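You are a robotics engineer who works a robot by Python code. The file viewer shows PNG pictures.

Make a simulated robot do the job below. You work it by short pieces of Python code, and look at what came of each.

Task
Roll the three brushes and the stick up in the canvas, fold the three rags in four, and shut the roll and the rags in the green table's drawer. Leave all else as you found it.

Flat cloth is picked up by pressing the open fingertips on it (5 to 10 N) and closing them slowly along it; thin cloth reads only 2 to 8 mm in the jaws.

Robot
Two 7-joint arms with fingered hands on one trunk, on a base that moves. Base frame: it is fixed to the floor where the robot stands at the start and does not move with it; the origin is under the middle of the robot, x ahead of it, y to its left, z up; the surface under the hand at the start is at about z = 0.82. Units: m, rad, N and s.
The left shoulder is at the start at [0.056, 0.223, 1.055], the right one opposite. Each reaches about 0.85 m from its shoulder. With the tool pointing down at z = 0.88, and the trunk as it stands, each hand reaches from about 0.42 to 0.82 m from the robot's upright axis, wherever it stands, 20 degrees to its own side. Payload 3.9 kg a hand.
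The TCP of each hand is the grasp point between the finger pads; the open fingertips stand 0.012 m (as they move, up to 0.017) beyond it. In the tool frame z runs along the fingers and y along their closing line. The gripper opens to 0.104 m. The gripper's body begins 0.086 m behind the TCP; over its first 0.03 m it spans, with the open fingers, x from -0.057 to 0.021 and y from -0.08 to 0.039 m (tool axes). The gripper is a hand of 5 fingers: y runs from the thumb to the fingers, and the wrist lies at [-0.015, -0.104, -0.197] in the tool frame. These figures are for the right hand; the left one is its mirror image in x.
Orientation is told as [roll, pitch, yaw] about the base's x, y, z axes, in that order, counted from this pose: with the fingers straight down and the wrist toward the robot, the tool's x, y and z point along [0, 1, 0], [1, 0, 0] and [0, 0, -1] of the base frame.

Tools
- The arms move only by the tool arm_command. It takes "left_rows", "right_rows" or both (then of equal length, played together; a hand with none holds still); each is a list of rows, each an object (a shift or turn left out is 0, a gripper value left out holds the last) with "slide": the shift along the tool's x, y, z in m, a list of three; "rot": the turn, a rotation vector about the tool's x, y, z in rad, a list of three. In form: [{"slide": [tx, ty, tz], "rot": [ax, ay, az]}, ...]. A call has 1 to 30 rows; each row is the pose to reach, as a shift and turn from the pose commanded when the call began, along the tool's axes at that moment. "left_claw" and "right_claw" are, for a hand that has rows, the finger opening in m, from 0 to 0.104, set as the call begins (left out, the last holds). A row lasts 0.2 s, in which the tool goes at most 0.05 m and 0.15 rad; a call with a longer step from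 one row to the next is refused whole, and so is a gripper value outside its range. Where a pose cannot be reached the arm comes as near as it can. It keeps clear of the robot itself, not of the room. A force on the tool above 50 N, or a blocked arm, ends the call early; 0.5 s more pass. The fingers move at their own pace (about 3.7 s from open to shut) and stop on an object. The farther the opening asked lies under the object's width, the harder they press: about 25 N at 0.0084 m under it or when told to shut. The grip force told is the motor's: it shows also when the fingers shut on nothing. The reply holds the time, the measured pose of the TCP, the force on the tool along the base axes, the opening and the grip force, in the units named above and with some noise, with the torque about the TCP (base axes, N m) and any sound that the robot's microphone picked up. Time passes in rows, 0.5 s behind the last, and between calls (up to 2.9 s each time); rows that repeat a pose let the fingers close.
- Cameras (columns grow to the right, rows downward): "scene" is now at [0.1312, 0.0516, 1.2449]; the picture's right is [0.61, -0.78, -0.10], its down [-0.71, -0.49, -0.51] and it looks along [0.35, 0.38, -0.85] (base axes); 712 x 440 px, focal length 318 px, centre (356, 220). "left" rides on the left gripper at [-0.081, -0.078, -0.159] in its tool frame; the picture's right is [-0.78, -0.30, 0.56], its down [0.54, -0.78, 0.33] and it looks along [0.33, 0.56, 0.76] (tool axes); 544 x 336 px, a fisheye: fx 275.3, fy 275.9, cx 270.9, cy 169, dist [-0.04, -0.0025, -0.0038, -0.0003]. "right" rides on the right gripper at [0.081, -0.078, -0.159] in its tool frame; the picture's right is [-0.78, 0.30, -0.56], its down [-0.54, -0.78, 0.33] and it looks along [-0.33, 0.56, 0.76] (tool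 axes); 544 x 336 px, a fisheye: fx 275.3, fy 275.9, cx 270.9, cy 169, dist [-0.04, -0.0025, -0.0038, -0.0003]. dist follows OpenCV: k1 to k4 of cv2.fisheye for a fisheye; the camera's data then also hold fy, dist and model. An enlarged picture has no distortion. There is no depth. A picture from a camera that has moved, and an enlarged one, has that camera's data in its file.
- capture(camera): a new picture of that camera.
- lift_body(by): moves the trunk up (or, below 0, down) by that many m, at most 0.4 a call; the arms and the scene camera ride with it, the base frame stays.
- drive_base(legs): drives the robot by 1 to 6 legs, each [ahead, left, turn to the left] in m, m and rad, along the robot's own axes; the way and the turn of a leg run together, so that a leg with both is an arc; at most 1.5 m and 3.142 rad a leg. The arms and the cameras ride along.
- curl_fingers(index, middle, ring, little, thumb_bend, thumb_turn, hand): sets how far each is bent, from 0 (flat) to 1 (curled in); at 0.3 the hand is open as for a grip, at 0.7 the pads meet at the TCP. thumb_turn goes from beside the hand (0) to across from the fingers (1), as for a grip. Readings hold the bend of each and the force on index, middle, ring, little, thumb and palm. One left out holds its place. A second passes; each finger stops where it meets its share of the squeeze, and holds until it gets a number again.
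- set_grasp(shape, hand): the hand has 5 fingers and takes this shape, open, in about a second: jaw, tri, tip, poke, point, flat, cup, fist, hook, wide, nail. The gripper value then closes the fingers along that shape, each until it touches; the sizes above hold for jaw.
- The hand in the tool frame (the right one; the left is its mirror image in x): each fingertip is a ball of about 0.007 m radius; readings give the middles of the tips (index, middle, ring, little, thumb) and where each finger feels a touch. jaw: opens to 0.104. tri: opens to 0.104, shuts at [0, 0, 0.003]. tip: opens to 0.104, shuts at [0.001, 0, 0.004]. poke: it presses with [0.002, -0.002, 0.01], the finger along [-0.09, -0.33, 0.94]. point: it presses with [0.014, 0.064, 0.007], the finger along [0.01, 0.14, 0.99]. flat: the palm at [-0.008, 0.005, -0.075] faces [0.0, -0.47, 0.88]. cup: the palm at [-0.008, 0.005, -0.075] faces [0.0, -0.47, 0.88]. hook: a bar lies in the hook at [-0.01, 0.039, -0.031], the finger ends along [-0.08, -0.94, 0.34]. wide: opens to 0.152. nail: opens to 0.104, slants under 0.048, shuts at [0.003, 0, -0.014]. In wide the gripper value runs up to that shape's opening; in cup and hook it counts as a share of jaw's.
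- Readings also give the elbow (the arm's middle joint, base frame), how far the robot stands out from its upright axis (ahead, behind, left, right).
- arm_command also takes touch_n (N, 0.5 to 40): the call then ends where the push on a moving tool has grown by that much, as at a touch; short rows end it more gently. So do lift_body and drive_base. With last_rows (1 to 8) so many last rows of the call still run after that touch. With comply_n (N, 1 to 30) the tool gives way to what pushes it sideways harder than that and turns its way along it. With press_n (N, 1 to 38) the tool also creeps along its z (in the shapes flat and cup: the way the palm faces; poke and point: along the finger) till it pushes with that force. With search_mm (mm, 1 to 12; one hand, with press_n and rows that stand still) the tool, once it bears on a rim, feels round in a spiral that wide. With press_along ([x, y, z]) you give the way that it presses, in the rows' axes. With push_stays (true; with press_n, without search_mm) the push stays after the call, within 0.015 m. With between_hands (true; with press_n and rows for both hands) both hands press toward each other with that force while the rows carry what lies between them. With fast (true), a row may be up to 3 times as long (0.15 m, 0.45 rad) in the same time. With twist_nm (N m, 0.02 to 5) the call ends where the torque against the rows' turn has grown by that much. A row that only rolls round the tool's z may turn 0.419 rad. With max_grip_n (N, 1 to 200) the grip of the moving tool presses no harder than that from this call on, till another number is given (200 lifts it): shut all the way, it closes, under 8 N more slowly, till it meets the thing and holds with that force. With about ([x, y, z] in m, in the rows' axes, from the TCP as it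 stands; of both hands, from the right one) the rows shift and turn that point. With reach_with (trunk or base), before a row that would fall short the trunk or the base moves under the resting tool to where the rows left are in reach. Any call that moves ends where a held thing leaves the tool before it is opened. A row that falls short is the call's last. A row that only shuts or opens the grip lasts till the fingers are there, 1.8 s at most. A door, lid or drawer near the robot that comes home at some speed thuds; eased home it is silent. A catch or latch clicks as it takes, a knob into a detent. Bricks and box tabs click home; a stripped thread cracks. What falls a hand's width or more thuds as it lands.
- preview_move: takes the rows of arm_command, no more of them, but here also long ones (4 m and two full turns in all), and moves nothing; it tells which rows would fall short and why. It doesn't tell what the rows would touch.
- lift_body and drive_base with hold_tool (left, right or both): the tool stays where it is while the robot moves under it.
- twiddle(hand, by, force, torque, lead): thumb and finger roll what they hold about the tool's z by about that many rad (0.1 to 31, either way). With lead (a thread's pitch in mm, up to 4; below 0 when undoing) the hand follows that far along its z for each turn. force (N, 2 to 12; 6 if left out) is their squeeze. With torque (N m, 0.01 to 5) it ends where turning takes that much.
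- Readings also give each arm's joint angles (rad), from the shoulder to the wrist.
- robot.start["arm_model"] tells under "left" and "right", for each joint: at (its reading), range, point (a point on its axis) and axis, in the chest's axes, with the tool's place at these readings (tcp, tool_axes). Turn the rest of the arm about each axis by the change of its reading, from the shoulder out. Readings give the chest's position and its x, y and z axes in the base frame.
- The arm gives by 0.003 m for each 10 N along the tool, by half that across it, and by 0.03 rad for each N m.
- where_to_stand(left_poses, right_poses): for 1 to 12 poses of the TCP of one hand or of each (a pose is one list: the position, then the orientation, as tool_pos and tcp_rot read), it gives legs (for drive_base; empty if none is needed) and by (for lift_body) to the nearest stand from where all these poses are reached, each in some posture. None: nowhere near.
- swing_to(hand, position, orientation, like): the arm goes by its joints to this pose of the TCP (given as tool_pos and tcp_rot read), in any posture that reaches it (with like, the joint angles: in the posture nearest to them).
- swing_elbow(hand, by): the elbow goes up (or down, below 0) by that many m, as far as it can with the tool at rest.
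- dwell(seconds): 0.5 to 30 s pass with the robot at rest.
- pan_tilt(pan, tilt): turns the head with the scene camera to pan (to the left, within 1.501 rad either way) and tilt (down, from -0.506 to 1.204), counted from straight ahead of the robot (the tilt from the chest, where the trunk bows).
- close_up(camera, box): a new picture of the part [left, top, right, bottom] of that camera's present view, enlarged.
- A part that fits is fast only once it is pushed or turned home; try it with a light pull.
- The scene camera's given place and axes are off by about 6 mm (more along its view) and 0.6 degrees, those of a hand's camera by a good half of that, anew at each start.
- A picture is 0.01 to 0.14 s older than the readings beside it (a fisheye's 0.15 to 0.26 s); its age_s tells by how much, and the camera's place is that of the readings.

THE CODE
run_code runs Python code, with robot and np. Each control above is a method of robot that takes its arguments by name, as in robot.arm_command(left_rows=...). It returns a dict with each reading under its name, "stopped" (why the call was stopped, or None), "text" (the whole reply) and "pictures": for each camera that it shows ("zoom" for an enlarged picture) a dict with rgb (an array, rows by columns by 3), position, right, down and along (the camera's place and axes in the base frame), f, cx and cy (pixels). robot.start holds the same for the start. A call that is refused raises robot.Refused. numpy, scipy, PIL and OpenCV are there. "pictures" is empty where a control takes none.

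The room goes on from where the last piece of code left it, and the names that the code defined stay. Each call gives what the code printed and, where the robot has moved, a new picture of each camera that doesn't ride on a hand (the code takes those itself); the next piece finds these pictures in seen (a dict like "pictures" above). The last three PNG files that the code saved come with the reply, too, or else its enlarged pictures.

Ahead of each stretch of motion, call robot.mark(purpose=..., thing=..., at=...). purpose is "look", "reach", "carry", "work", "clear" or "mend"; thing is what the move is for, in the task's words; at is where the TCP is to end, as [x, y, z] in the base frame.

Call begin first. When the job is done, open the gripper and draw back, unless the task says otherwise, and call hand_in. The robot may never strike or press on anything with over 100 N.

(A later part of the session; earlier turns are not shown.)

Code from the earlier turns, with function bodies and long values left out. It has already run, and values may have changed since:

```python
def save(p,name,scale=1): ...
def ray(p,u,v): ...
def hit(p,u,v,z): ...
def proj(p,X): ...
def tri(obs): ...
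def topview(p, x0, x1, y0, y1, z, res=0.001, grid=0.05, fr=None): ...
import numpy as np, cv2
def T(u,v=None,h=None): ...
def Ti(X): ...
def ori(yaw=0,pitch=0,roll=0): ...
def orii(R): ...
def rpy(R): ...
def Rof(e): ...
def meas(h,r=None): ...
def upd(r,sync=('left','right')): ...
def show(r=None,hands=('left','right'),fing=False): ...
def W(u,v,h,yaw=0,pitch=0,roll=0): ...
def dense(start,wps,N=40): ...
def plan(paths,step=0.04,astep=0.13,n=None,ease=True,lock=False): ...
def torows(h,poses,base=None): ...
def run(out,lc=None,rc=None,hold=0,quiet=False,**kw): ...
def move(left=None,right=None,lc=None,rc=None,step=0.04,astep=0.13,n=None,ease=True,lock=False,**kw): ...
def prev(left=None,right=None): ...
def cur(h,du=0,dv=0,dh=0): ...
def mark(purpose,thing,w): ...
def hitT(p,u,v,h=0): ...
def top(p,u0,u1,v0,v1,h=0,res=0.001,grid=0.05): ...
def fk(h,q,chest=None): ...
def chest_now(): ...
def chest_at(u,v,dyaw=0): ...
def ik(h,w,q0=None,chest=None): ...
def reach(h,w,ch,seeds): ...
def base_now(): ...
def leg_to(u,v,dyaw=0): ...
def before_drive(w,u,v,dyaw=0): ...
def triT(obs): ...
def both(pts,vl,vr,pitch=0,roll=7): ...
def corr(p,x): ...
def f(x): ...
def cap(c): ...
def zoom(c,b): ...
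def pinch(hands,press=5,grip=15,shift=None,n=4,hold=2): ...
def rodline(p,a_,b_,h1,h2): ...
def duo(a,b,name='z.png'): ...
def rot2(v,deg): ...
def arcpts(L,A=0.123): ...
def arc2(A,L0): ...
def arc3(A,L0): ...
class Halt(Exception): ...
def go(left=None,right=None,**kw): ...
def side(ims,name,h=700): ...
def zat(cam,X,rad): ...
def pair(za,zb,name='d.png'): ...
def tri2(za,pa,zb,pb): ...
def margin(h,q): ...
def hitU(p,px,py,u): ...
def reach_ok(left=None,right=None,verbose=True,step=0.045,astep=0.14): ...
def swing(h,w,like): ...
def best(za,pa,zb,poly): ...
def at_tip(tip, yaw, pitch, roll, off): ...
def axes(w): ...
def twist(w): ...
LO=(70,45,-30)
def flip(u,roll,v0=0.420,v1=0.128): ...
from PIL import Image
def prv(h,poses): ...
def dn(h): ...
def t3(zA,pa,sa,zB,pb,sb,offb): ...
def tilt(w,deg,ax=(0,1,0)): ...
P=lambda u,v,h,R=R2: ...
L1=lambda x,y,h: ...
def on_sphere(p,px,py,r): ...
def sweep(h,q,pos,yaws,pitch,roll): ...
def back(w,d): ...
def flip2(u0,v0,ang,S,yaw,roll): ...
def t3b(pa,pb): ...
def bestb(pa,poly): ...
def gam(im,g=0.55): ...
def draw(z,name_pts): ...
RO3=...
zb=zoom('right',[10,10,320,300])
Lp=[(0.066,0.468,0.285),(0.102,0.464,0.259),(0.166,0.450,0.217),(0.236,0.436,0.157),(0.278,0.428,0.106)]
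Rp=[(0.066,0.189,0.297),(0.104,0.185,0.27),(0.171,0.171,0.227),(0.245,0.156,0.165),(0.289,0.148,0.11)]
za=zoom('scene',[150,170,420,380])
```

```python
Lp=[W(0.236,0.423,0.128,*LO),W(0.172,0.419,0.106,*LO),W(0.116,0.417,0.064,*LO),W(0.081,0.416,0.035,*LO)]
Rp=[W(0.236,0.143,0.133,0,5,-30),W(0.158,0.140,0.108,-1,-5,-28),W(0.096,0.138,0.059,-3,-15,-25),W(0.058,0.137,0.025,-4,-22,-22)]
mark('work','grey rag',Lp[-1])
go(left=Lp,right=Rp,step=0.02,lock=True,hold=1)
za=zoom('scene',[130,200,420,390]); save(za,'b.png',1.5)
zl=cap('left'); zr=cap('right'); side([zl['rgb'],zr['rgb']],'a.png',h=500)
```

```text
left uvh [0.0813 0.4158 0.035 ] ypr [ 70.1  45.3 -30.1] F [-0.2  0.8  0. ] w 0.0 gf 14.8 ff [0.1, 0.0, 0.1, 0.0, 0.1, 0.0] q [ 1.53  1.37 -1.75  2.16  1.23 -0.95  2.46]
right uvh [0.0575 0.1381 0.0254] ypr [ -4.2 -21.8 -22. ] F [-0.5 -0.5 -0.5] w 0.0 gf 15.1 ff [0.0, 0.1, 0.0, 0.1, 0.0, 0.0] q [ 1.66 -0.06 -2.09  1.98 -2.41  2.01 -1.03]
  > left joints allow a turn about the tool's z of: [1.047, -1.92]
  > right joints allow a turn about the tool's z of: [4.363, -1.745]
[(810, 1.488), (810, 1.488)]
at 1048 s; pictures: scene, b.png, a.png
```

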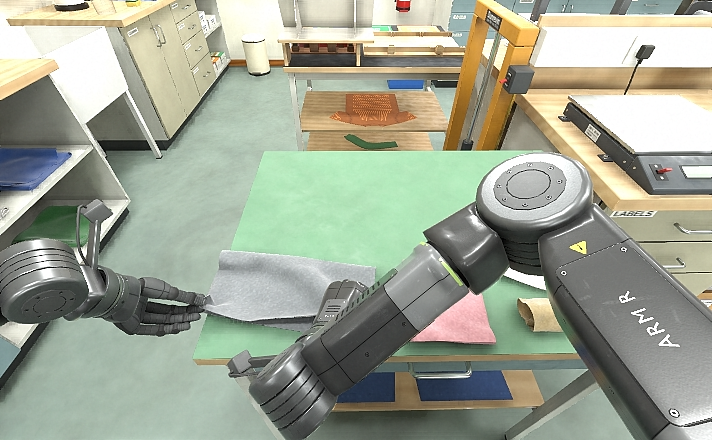

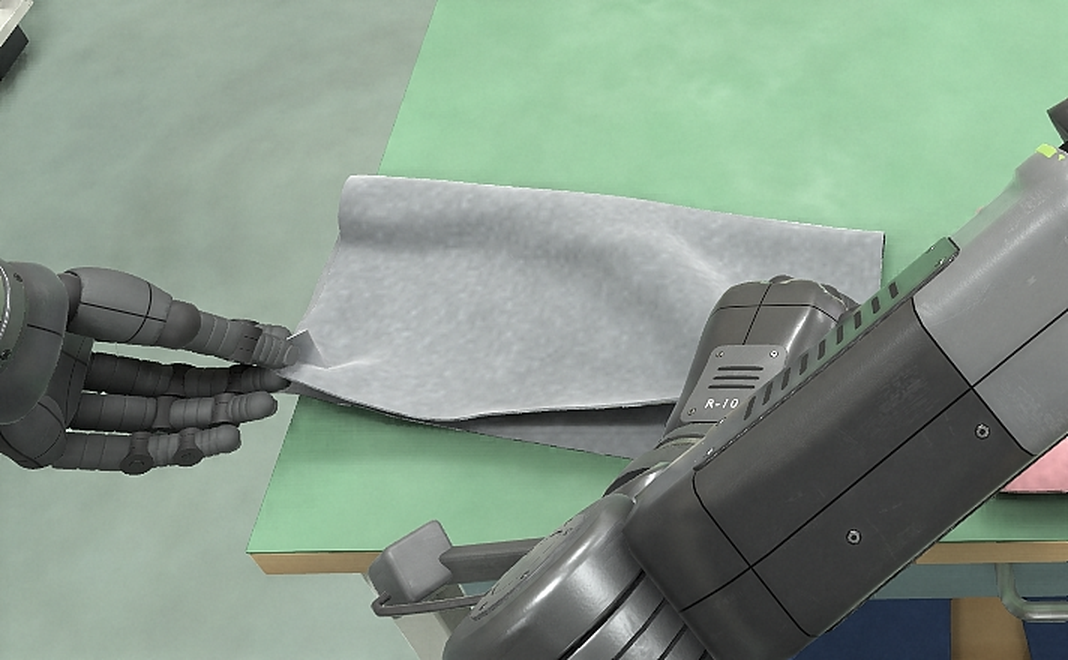

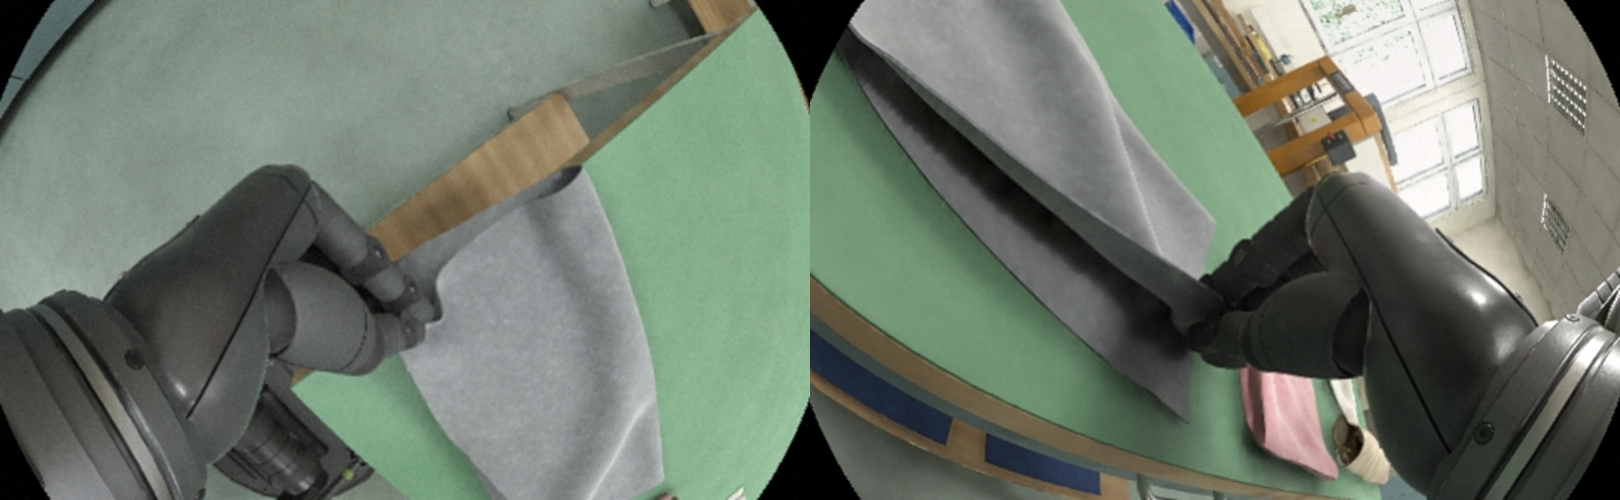

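```python
print('BR',np.round(hitT(zr,(1188-810)/1.488,421/1.488,0.002),4),'foldR',np.round(hitT(zr,(1215-810)/1.488,221/1.488,0.006),4))
for nm,px,h in [('topM',(440,420),0.012),('topR',(670,402),0.03),('botL',(300,394),0.002),('botM',(630,458),0.002),('foldL',(346,178),0.014),('foldM',(600,195),0.012),('foldR',(885,232),0.006)]:
    print(nm,np.round(hitT(za,px[0]/1.5,px[1]/1.5,h),4))
```

```text
BR [0.0211 0.1226 0.002 ] foldR [0.1974 0.0816 0.006 ]
topM [0.0552 0.3268 0.012 ]
topR [0.0541 0.2121 0.03  ]
botL [0.0757 0.4049 0.002 ]
botM [0.0398 0.2327 0.002 ]
foldL [0.2104 0.4171 0.014 ]
foldM [0.1987 0.266  0.012 ]
foldR [0.1756 0.0988 0.006 ]
at 1048 s; pictures: none, as the robot has not moved
```

```python
go(left=[W(0.084,0.415,0.033,*LO)],right=[W(0.042,0.141,0.022,-8,-22,-16)],n=3,quiet=True)
mark('clear','grey rag',cur('left',0,0.03,0))
go(left=[W(0.084,0.419,0.037,*LO)],right=[W(0.040,0.140,0.026,-8,-23,-14)],lc=0.024,rc=0.026,n=2,hold=4)
z1=zat('left',(0.084,0.415,0.03),80); z2=zat('right',(0.042,0.14,0.02),80); side([gam(z1['rgb'],0.75),gam(z2['rgb'],0.75)],'a.png',h=600)
```

```text
left uvh [0.084  0.4189 0.0369] ypr [ 70.2  44.9 -29.8] F [0.  1.  0.3] w 0.0234 gf 0.1 ff [0.0, 0.0, 0.0, 0.1, 0.1, 0.0] q [ 1.54  1.37 -1.74  2.15  1.24 -0.96  2.45]
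right uvh [0.0405 0.1401 0.0261] ypr [ -8.  -22.8 -13.8] F [-0.4 -0.9 -0.3] w 0.0252 gf 0.1 ff [0.0, 0.0, 0.0, 0.1, 0.0, 0.0] q [ 1.66 -0.05 -2.1   2.07 -2.42  2.01 -0.86]
  > left joints allow a turn about the tool's z of: [1.047, -1.92]
  > right joints allow a turn about the tool's z of: [4.363, -1.745]
[(600, 1.103), (600, 1.103)]
at 1051 s; pictures: scene, a.png
```

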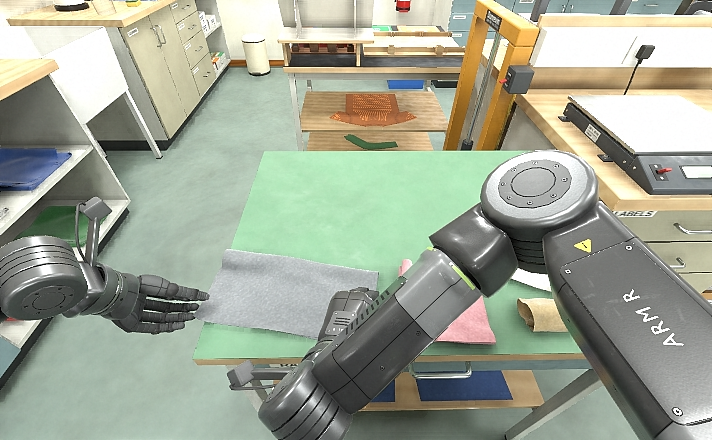

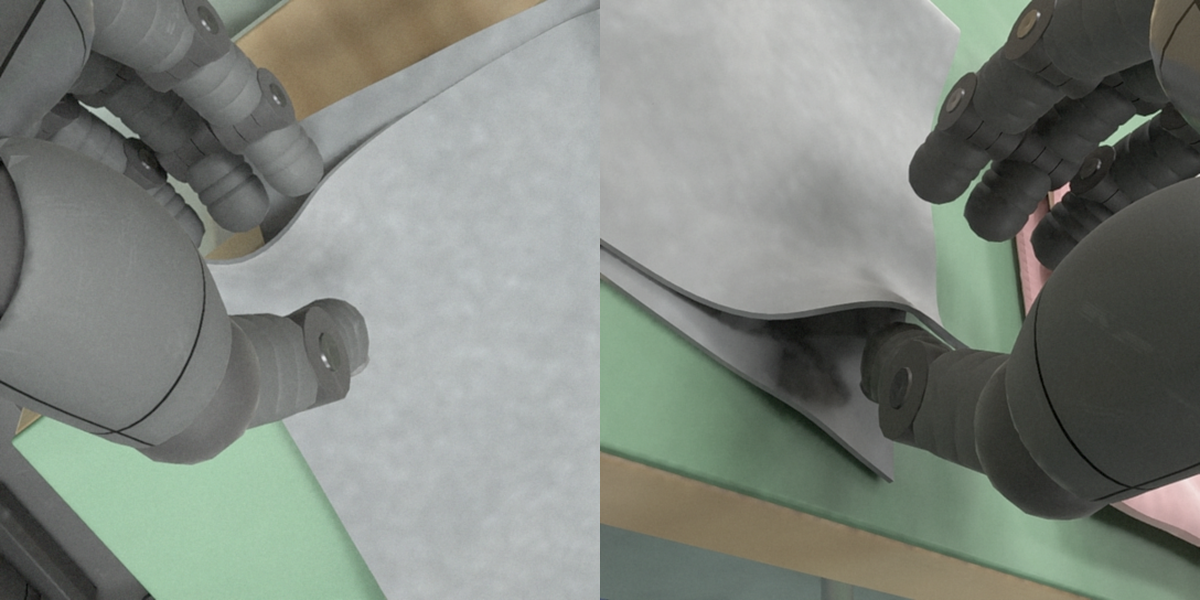

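```python
Lw=[W(0.084,0.445,0.045,*LO),W(0.088,0.475,0.06,55,32,-22),W(0.10,0.50,0.08,5,0,0)]
Rw=[W(0.026,0.134,0.031,-8,-21,-10),W(0.03,0.10,0.075,-4,-10,8),W(0.09,-0.06,0.15,0,0,35)]
mark('clear','grey rag',Lw[-1])
go(left=Lw,right=Rw,step=0.03,lock=True,lc=0.045)
p=cap('scene'); Image.fromarray(top(p,-0.02,0.26,0.03,0.48,0.003,0.0005)).save('a.png')
z1=zat('left',(0.14,0.41,0.0),80); save(z1,'b.png',1.2)
```

```text
left uvh [0.0996 0.4996 0.0802] ypr [ 4.6 -0.2  0. ] F [0.1 0.9 0.2] w 0.0416 gf 0.0 ff [0.0, 0.0, 0.0, 0.1, 0.0, 0.0] q [ 1.62  1.42 -1.66  2.16  0.96 -1.07  1.  ]
right uvh [ 0.0888 -0.0609  0.1506] ypr [ 0.2 -0.3 34.9] F [-0.7  0.1 -0.6] w 0.025 gf 0.1 ff [0.0, 0.0, 0.0, 0.0, 0.0, 0.0] q [ 2.11  1.36 -2.11  2.2  -1.74  0.6  -2.03]
  > left joints allow a turn about the tool's z of: [3.665, -2.094]
  > right joints allow a turn about the tool's z of: [5.585, -0.175]
at 1054 s; pictures: scene, a.png, b.png
```

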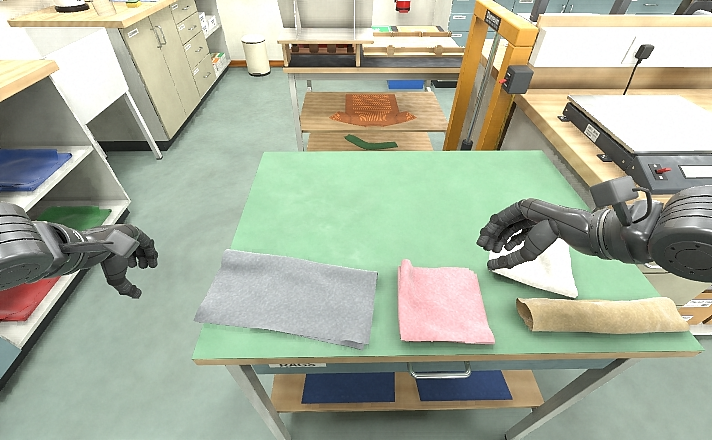

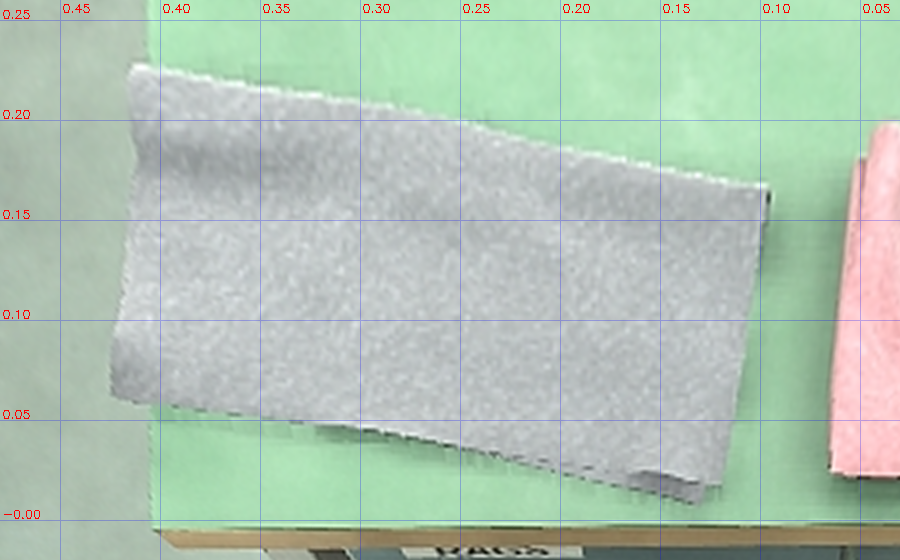

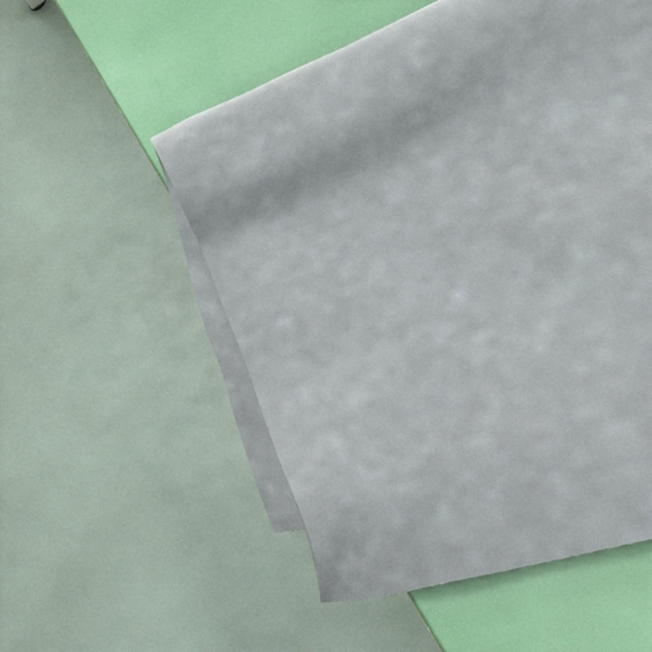

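```python
import inspect
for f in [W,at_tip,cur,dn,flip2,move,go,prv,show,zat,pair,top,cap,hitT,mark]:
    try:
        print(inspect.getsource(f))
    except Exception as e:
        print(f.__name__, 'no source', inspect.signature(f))
show()
```

```text
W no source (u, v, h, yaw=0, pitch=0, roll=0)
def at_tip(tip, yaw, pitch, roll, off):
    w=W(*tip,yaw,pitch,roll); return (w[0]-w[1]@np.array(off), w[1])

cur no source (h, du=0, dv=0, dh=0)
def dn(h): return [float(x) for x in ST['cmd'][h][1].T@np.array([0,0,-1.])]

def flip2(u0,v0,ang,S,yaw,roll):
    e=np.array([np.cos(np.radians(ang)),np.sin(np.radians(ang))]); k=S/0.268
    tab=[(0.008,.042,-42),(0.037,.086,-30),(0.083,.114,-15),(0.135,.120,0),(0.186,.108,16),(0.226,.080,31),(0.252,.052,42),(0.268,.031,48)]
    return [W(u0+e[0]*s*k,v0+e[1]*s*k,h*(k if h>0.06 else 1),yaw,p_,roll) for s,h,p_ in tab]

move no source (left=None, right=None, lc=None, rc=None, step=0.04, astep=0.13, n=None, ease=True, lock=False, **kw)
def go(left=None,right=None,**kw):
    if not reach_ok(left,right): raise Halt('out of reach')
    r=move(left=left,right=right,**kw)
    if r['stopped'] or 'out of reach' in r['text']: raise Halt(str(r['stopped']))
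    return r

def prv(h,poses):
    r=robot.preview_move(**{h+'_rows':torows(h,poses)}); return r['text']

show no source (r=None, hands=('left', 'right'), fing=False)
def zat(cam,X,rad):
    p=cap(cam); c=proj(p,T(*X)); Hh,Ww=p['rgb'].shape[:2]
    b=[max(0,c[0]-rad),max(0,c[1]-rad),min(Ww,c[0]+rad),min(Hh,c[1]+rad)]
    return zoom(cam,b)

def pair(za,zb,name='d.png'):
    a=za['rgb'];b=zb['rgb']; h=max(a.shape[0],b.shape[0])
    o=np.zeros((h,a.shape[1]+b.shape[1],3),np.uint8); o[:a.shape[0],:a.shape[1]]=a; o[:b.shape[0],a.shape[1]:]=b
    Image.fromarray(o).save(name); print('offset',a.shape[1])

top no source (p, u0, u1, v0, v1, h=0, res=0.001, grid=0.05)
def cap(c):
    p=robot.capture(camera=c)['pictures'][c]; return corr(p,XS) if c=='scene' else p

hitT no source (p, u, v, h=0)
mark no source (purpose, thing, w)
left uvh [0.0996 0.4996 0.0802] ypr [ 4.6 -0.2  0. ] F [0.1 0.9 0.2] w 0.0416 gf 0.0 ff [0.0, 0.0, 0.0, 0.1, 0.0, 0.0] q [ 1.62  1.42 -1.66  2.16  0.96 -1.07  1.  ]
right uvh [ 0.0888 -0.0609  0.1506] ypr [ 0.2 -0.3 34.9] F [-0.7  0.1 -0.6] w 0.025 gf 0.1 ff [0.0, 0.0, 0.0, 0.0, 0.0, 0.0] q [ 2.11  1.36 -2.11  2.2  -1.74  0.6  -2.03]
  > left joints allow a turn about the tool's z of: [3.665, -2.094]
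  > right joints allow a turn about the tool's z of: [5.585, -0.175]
at 1054 s; pictures: none, as the robot has not moved
```

```python
p=cap('scene'); save(p,'a.png',2)
z=zat('scene',(0.11,0.28,0),150)
Image.fromarray(top(z,-0.05,0.35,0.0,0.52,0.004,0.0005)).save('b.png')
pl=cap('left'); save(pl,'c.png',2)
print(base_now())
```

```text
[-0.3467  0.1598 -0.007 ]
at 1054 s; pictures: a.png, b.png, c.png
```

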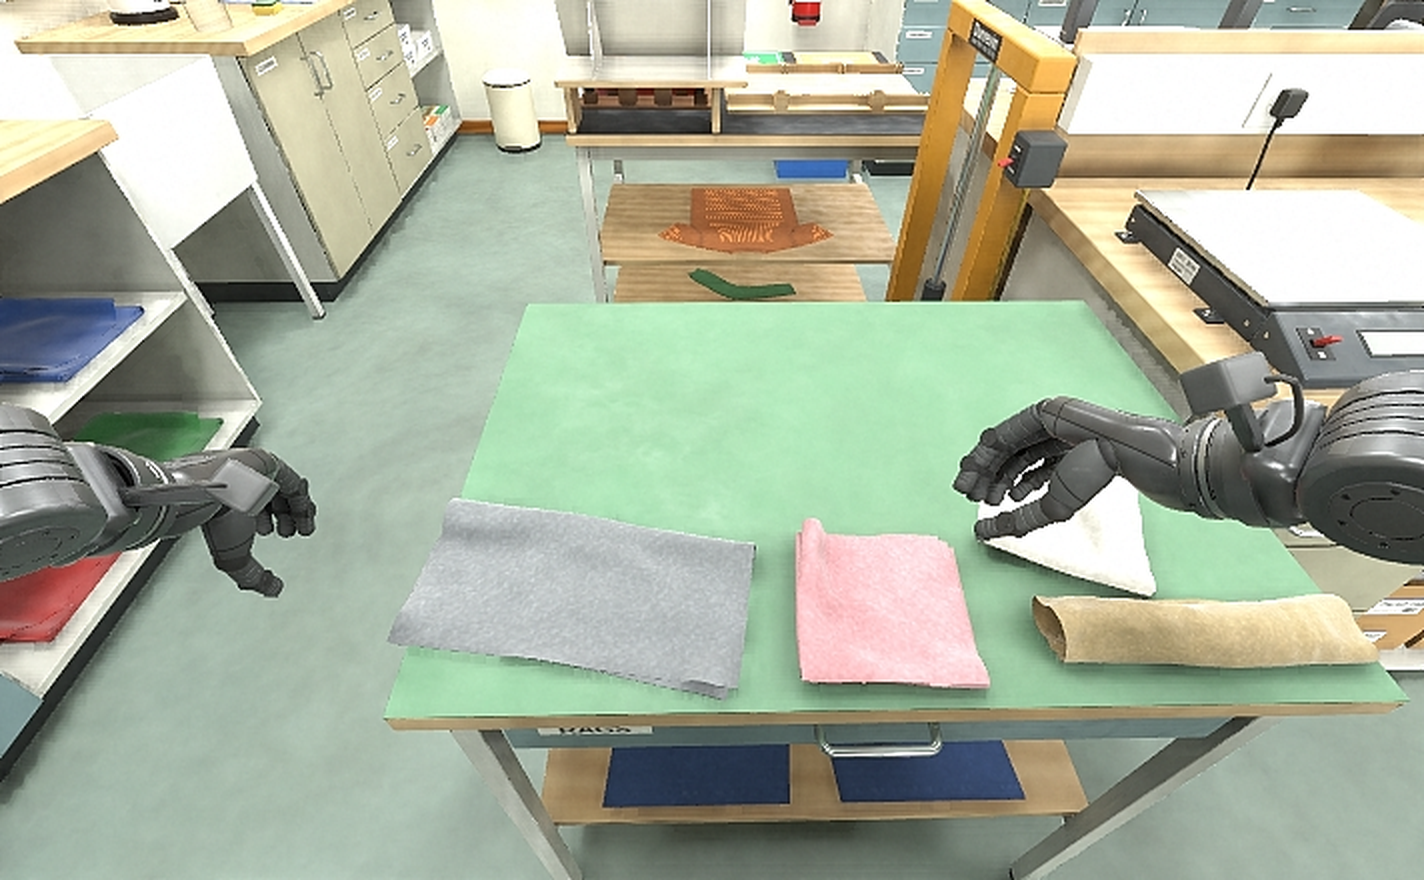

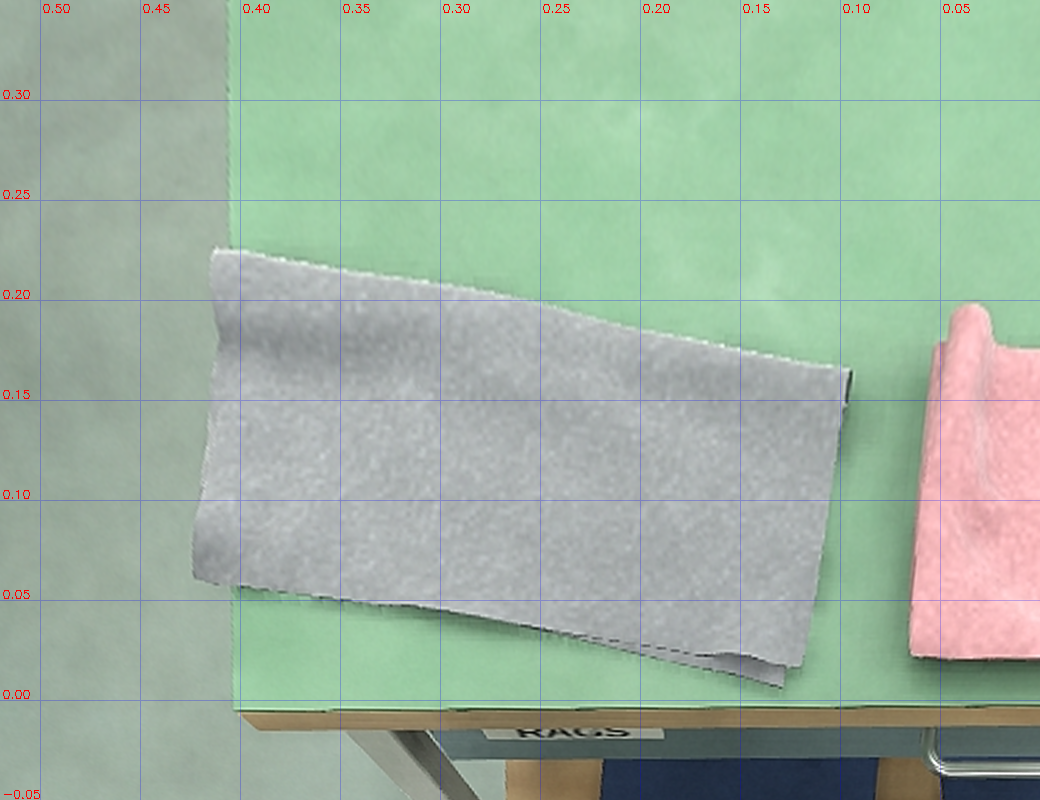

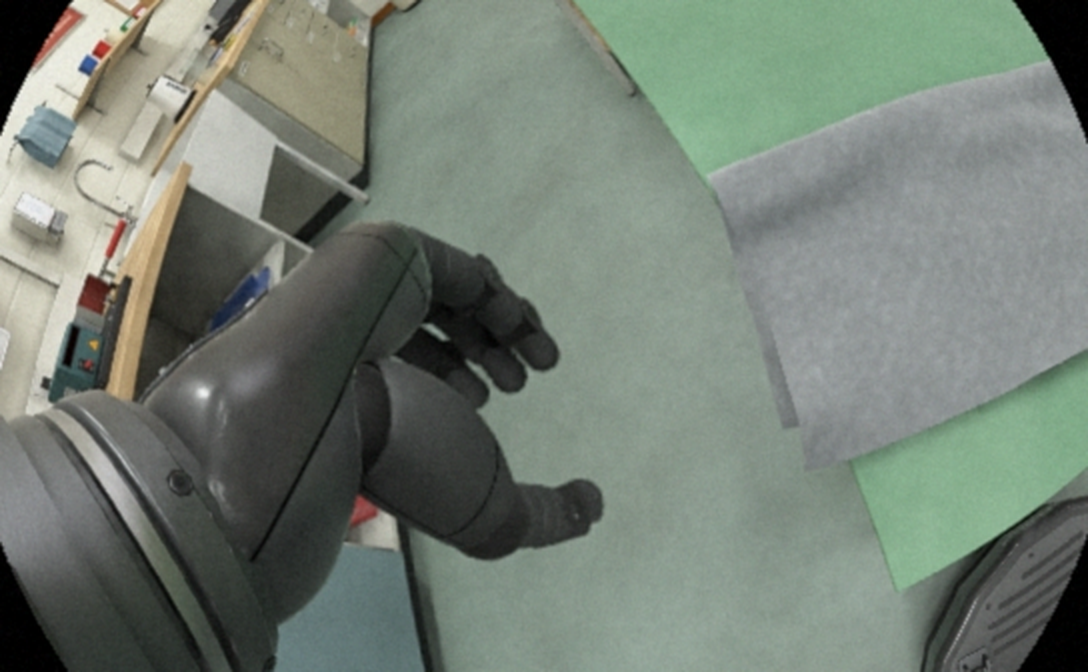

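```python
CO=(-98,-46,16); U=0.120
offL=(0,0.0295,0.0035)
path=[W(0.11,0.485,0.06,-45,-25,9), at_tip((U,0.425,0.04),*CO,offL), at_tip((U,0.397,0.0135),*CO,offL)]
mark('reach','grey rag',path[-1])
r=go(left=path,lc=0.045)
show(hands=('left',),fing=True)
pl=cap('left'); save(pl,'c.png',2)
z=zat('scene',(0.13,0.40,0),60); save(z,'a.png',1)
```

```text
left uvh [ 0.1232  0.4203 -0.0059] ypr [-97.7 -46.2  16.3] F [-0.2  0.8  0.3] w 0.0419 gf 0.1 ff [0.0, 0.0, 0.1, 0.0, 0.0, 0.0] q [ 0.51  0.7  -0.22  1.1   2.19 -1.61 -1.84]
  > left joints allow a turn about the tool's z of: [1.396, -1.571]
left uvh [ 0.1232  0.4203 -0.0059] ypr [-97.7 -46.2  16.3] F [-0.2  0.8  0.3] w 0.0419 gf 0.1 ff [0.0, 0.0, 0.1, 0.0, 0.0, 0.0] q [ 0.51  0.7  -0.22  1.1   2.19 -1.61 -1.84]
  tips [[0.1149, 0.3973, 0.0113], [0.1324, 0.3991, 0.0147], [0.1473, 0.401, 0.0202], [0.16, 0.4101, 0.0333], [0.1265, 0.4379, -0.0292]] bend [0.53, 0.53, 0.53, 0.53, 0.54, 1.0]
  > left joints allow a turn about the tool's z of: [1.396, -1.571]
at 1061 s; pictures: scene, c.png, a.png
```

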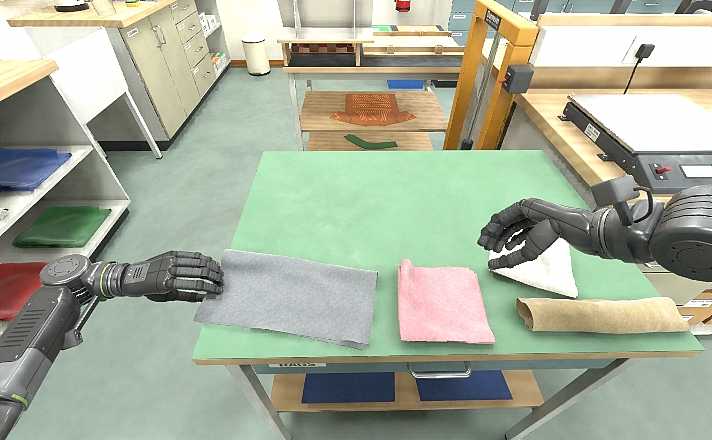

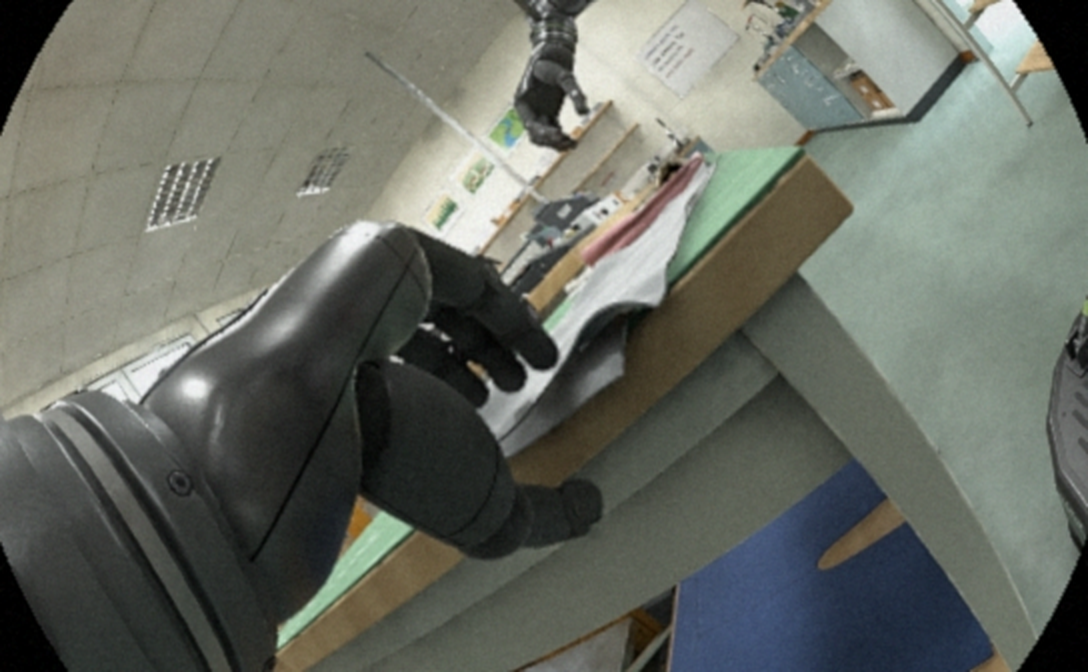

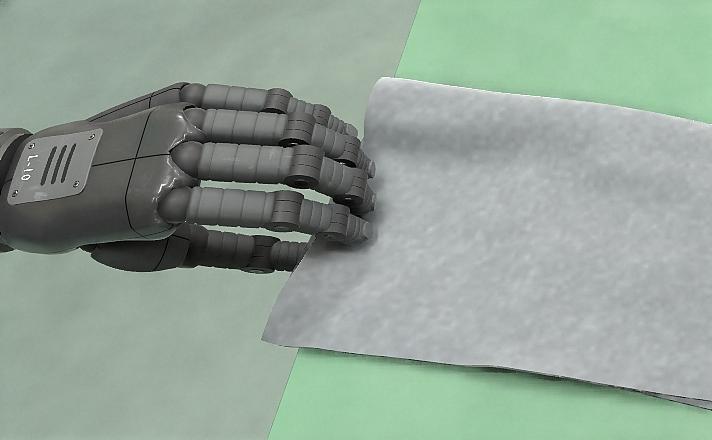

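```python
mark('work','grey rag',cur('left',0,0.003,-0.002))
r=go(left=[cur('left',0,-0.005,0.004),cur('left',0,-0.010,0.0)],n=3)
r=move(left=[cur('left')],n=4,ease=False,press_n=3,press_along=dn('left'))
show(hands=('left',),fing=True)
r=move(left=[cur('left',0.001,0.013,0)],n=4,ease=False,press_n=3,press_along=dn('left'))
show(hands=('left',),fing=True)
pl=cap('left'); save(pl,'c.png',2)
z=zat('scene',(0.13,0.36,0),80); save(z,'a.png',1)
```

```text
left uvh [ 0.1234  0.41   -0.0055] ypr [-97.7 -46.2  16.3] F [-0.3  0.9  0.5] w 0.0419 gf 0.1 ff [0.0, 0.0, 0.0, 0.1, 0.0, 0.1] q [ 0.5   0.69 -0.22  1.13  2.18 -1.58 -1.82]
  > left joints allow a turn about the tool's z of: [1.396, -1.396]
left uvh [ 0.1229  0.4097 -0.0096] ypr [-97.9 -46.2  16.3] F [-0.   1.1  1.1] w 0.0421 gf 0.1 ff [0.1, 0.0, 0.1, 0.1, 0.0, 0.0] q [ 0.49  0.68 -0.22  1.12  2.18 -1.58 -1.83]
  > left joints allow a turn about the tool's z of: [1.396, -1.396]
left uvh [ 0.1229  0.4097 -0.0096] ypr [-97.9 -46.2  16.3] F [-0.   1.1  1.1] w 0.0421 gf 0.1 ff [0.1, 0.0, 0.1, 0.1, 0.0, 0.0] q [ 0.49  0.68 -0.22  1.12  2.18 -1.58 -1.83]
  tips [[0.1145, 0.3854, 0.0075], [0.1321, 0.3884, 0.011], [0.147, 0.3903, 0.0165], [0.1597, 0.3994, 0.0296], [0.1263, 0.4272, -0.0329]] bend [0.53, 0.53, 0.53, 0.53, 0.54, 1.0]
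  > left joints allow a turn about the tool's z of: [1.396, -1.396]
left uvh [ 0.1241  0.4229 -0.0109] ypr [-97.9 -46.2  16.4] F [-0.7  0.6  2.4] w 0.0442 gf 0.1 ff [0.0, 0.1, 0.1, 0.0, 0.0, 0.0] q [ 0.52  0.69 -0.22  1.07  2.18 -1.62 -1.85]
  > left joints allow a turn about the tool's z of: [1.396, -1.571]
left uvh [ 0.1241  0.4229 -0.0109] ypr [-97.9 -46.2  16.4] F [-0.7  0.6  2.4] w 0.0442 gf 0.1 ff [0.0, 0.1, 0.1, 0.0, 0.0, 0.0] q [ 0.52  0.69 -0.22  1.07  2.18 -1.62 -1.85]
  tips [[0.1163, 0.3984, 0.008], [0.1333, 0.4016, 0.0097], [0.1482, 0.4036, 0.0152], [0.1609, 0.4127, 0.0284], [0.1275, 0.4405, -0.0342]] bend [0.51, 0.53, 0.53, 0.53, 0.54, 1.0]
  > left joints allow a turn about the tool's z of: [1.396, -1.571]
at 1065 s; pictures: scene, c.png, a.png
```

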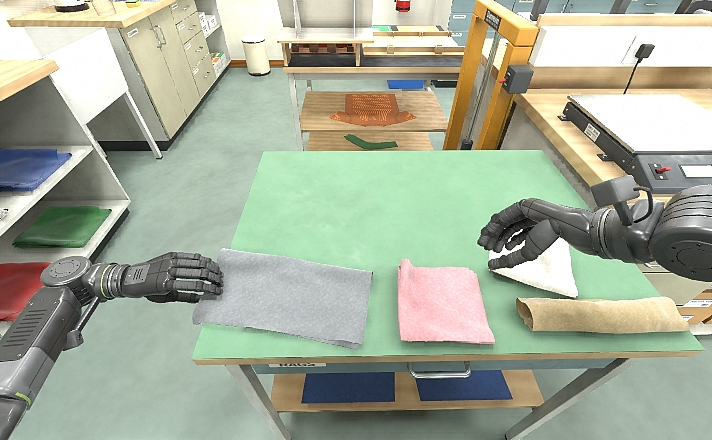

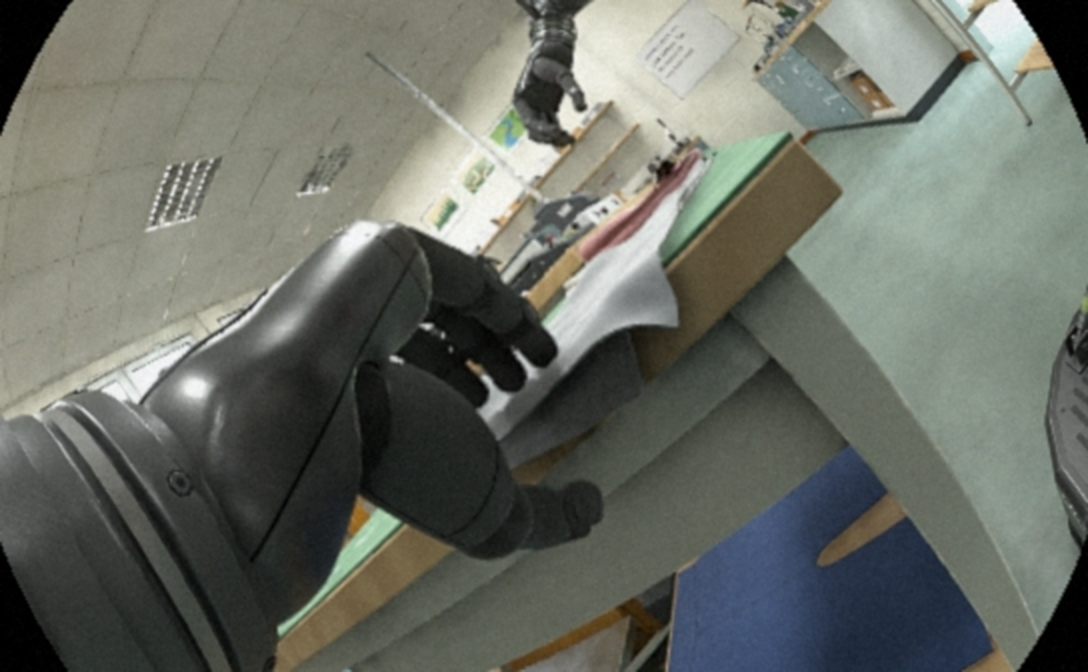

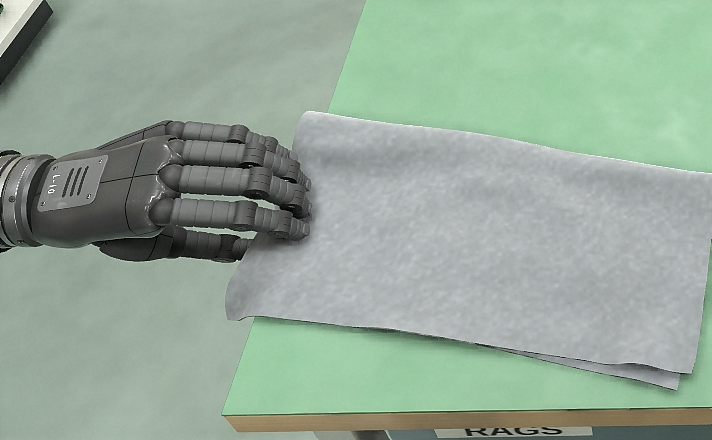

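```python
zl=zoom('left',[215,110,365,280]); 
Image.fromarray(gam(zl['rgb'])).save('c.png') if 'gam' in globals() else save(zl,'c.png',1)
print(zl['rgb'].shape)
for pt in [(0.12,0.406,0),(0.12,0.406,-0.025),(0.12,0.416,-0.01),(0.12,0.426,0.0),(0.12,0.42,-0.015),(0.08,0.406,0)]:
    print(pt, np.round(proj(zl,T(*pt)),0))
print(Ti(zl['position']))
```

```text
(544, 544, 3)
(0.12, 0.406, 0) [208. 258.]
(0.12, 0.406, -0.025) [280. 323.]
(0.12, 0.416, -0.01) [228. 302.]
(0.12, 0.426, 0.0) [186. 293.]
(0.12, 0.42, -0.015) [239. 324.]
(0.08, 0.406, 0) [316. 153.]
[0.0225 0.586  0.0214]
at 1065 s; pictures: c.png
```

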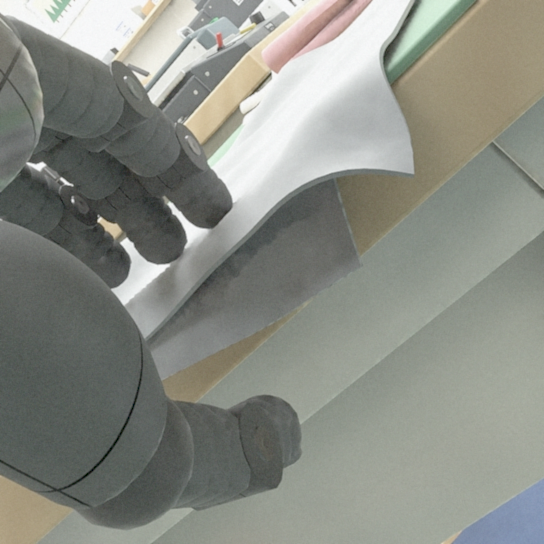

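```python
for (x,y) in [(360,265),(300,308),(245,335),(200,360),(163,380)]:
    print((x,y))
    for v in (0.408,0.412,0.416,0.42,0.425):
        # intersect with plane v
        a=hitU(zl,x,y,0.05); b=hitU(zl,x,y,0.15); a=np.array(a); b=np.array(b)
        t=(v-a[1])/(b[1]-a[1]); q=a+t*(b-a); print('   ',np.round(q,4),'len',round(np.hypot(q[1]-0.406,q[2]),4))
print('top edge')
for (x,y) in [(413,174),(335,176),(270,212),(205,280),(147,338)]:
    print((x,y))
    for v in (0.42,0.425,0.43):
        a=np.array(hitU(zl,x,y,0.05)); b=np.array(hitU(zl,x,y,0.15))
        t=(v-a[1])/(b[1]-a[1]); q=a+t*(b-a); print('   ',np.round(q,4),'len',round(np.hypot(q[1]-0.406,q[2]),4))
```

```text
(360, 265)
    [ 0.0924  0.408  -0.0267] len 0.0268
    [ 0.0908  0.412  -0.0256] len 0.0263
    [ 0.0892  0.416  -0.0245] len 0.0265
    [ 0.0877  0.42   -0.0234] len 0.0273
    [ 0.0857  0.425  -0.0221] len 0.0291
(300, 308)
    [ 0.1118  0.408  -0.025 ] len 0.0251
    [ 0.1098  0.412  -0.0239] len 0.0247
    [ 0.1078  0.416  -0.0229] len 0.025
    [ 0.1058  0.42   -0.0218] len 0.0259
    [ 0.1033  0.425  -0.0205] len 0.028
(245, 335)
    [ 0.1283  0.408  -0.0208] len 0.0209
    [ 0.1259  0.412  -0.0199] len 0.0208
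    [ 0.1236  0.416  -0.0189] len 0.0214
    [ 0.1212  0.42   -0.018 ] len 0.0228
    [ 0.1182  0.425  -0.0168] len 0.0254
(200, 360)
    [ 0.1434  0.408  -0.0178] len 0.0179
    [ 0.1406  0.412  -0.0169] len 0.0179
    [ 0.1379  0.416  -0.016 ] len 0.0189
    [ 0.1352  0.42   -0.0151] len 0.0206
    [ 0.1318  0.425  -0.014 ] len 0.0236
(163, 380)
    [ 0.1563  0.408  -0.015 ] len 0.0152
    [ 0.1533  0.412  -0.0142] len 0.0154
    [ 0.1503  0.416  -0.0134] len 0.0167
    [ 0.1473  0.42   -0.0126] len 0.0188
    [ 0.1435  0.425  -0.0116] len 0.0222
top edge
(413, 174)
    [ 0.0643  0.42   -0.0161] len 0.0214
    [ 0.0631  0.425  -0.015 ] len 0.0242
    [ 0.0618  0.43   -0.0139] len 0.0277
(335, 176)
    [ 0.0764  0.42   -0.005 ] len 0.0149
    [ 0.0748  0.425  -0.0042] len 0.0195
    [ 0.0732  0.43   -0.0034] len 0.0242
(270, 212)
    [ 0.0931  0.42   -0.0008] len 0.014
    [ 0.091   0.425  -0.0001] len 0.019
    [0.0888 0.43   0.0006] len 0.024
(205, 280)
    [ 0.1175  0.42   -0.0016] len 0.0141
    [ 0.1146  0.425  -0.0009] len 0.019
    [ 0.1117  0.43   -0.0002] len 0.024
(147, 338)
    [ 0.141  0.42  -0.002] len 0.0141
    [ 0.1375  0.425  -0.0013] len 0.019
    [ 0.1339  0.43   -0.0006] len 0.024
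at 1065 s; pictures: none, as the robot has not moved
```

```python
U=0.1225
path=[W(U,0.421,-0.0055,*CO),W(U,0.408,-0.0055,*CO),W(U,0.4005,-0.004,*CO),W(U,0.4005,0.008,*CO),W(U,0.4005,0.021,*CO)]
mark('reach','grey rag',W(U,0.4145,0.0095,*CO))
r=go(left=path,n=9)
show(hands=('left',),fing=True)
zl=zoom('left',[215,110,365,280]); 
Image.fromarray(gam(zl['rgb'])).save('c.png')
z=zat('scene',(0.13,0.38,0),60); save(z,'a.png',1)
```

```text
left uvh [0.1221 0.4014 0.0205] ypr [-97.6 -45.8  15.5] F [0.  0.9 0.1] w 0.0434 gf 0.1 ff [0.0, 0.0, 0.1, 0.0, 0.0, 0.0] q [ 0.49  0.7  -0.2   1.23  2.18 -1.56 -1.73]
  > left joints allow a turn about the tool's z of: [1.571, -1.396]
left uvh [0.1221 0.4014 0.0205] ypr [-97.6 -45.8  15.5] F [0.  0.9 0.1] w 0.0434 gf 0.1 ff [0.0, 0.0, 0.1, 0.0, 0.0, 0.0] q [ 0.49  0.7  -0.2   1.23  2.18 -1.56 -1.73]
  tips [[0.1137, 0.3776, 0.0375], [0.1313, 0.3799, 0.0409], [0.1463, 0.3817, 0.0462], [0.1591, 0.3906, 0.0594], [0.1254, 0.4191, -0.0027]] bend [0.53, 0.53, 0.53, 0.53, 0.54, 1.0]
  > left joints allow a turn about the tool's z of: [1.571, -1.396]
at 1067 s; pictures: scene, c.png, a.png
```

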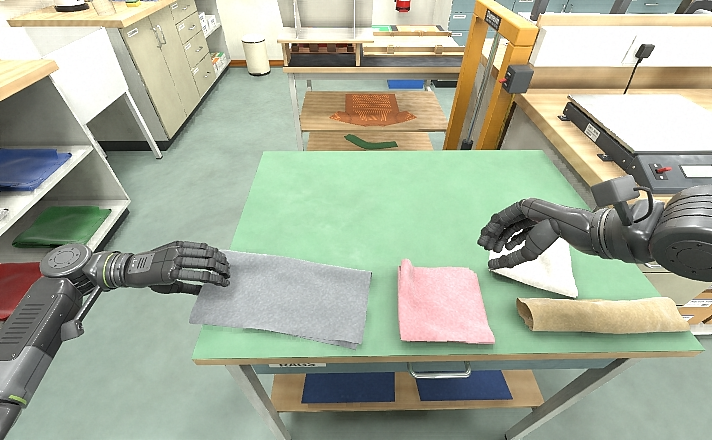

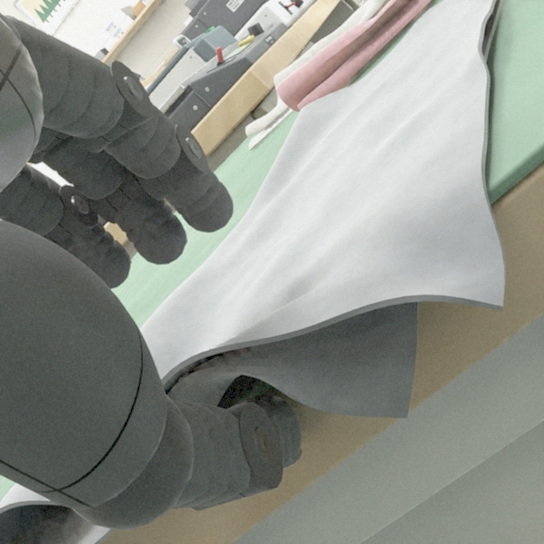

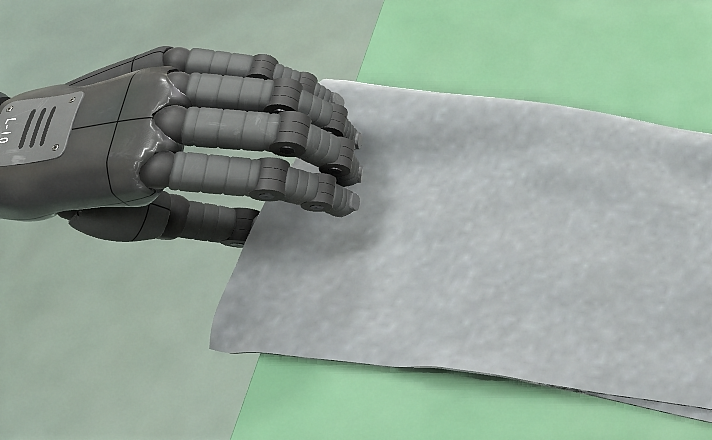

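```python
r=go(left=[W(U,0.4140,0.0100,*CO)],n=7,ease=False,lc=0.0,max_grip_n=15)
r=move(left=[cur('left')],n=2,ease=False)
show(hands=('left',),fing=True)
zl=zoom('left',[215,110,365,280]); 
Image.fromarray(gam(zl['rgb'])).save('c.png')
z=zat('scene',(0.11,0.28,0),130)
Image.fromarray(top(z,-0.05,0.30,0.03,0.5,0.004,0.0005)).save('b.png')
```

```text
left uvh [0.1229 0.4134 0.0111] ypr [-98.4 -46.4  16.3] F [-0.2  0.2  2. ] w 0.0049 gf 12.3 ff [0.0, 0.0, 0.0, 0.1, 0.1, 0.0] q [ 0.5   0.7  -0.19  1.16  2.18 -1.6  -1.78]
  > left joints allow a turn about the tool's z of: [1.396, -1.396]
left uvh [0.123  0.4138 0.012 ] ypr [-98.4 -46.4  16.4] F [0.2 1.1 4.1] w 0.0005 gf 15.3 ff [0.0, 0.0, 0.1, 0.0, 0.0, 0.0] q [ 0.5   0.7  -0.19  1.16  2.19 -1.6  -1.78]
  > left joints allow a turn about the tool's z of: [1.396, -1.396]
left uvh [0.123  0.4138 0.012 ] ypr [-98.4 -46.4  16.4] F [0.2 1.1 4.1] w 0.0005 gf 15.3 ff [0.0, 0.0, 0.1, 0.0, 0.0, 0.0] q [ 0.5   0.7  -0.19  1.16  2.19 -1.6  -1.78]
  tips [[0.1194, 0.4091, 0.0104], [0.1336, 0.412, 0.012], [0.1496, 0.4142, 0.0163], [0.1629, 0.4244, 0.0306], [0.1245, 0.4221, 0.0003]] bend [0.71, 0.72, 0.72, 0.72, 0.63, 1.0]
  > left joints allow a turn about the tool's z of: [1.396, -1.396]
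at 1070 s; pictures: scene, c.png, b.png
```

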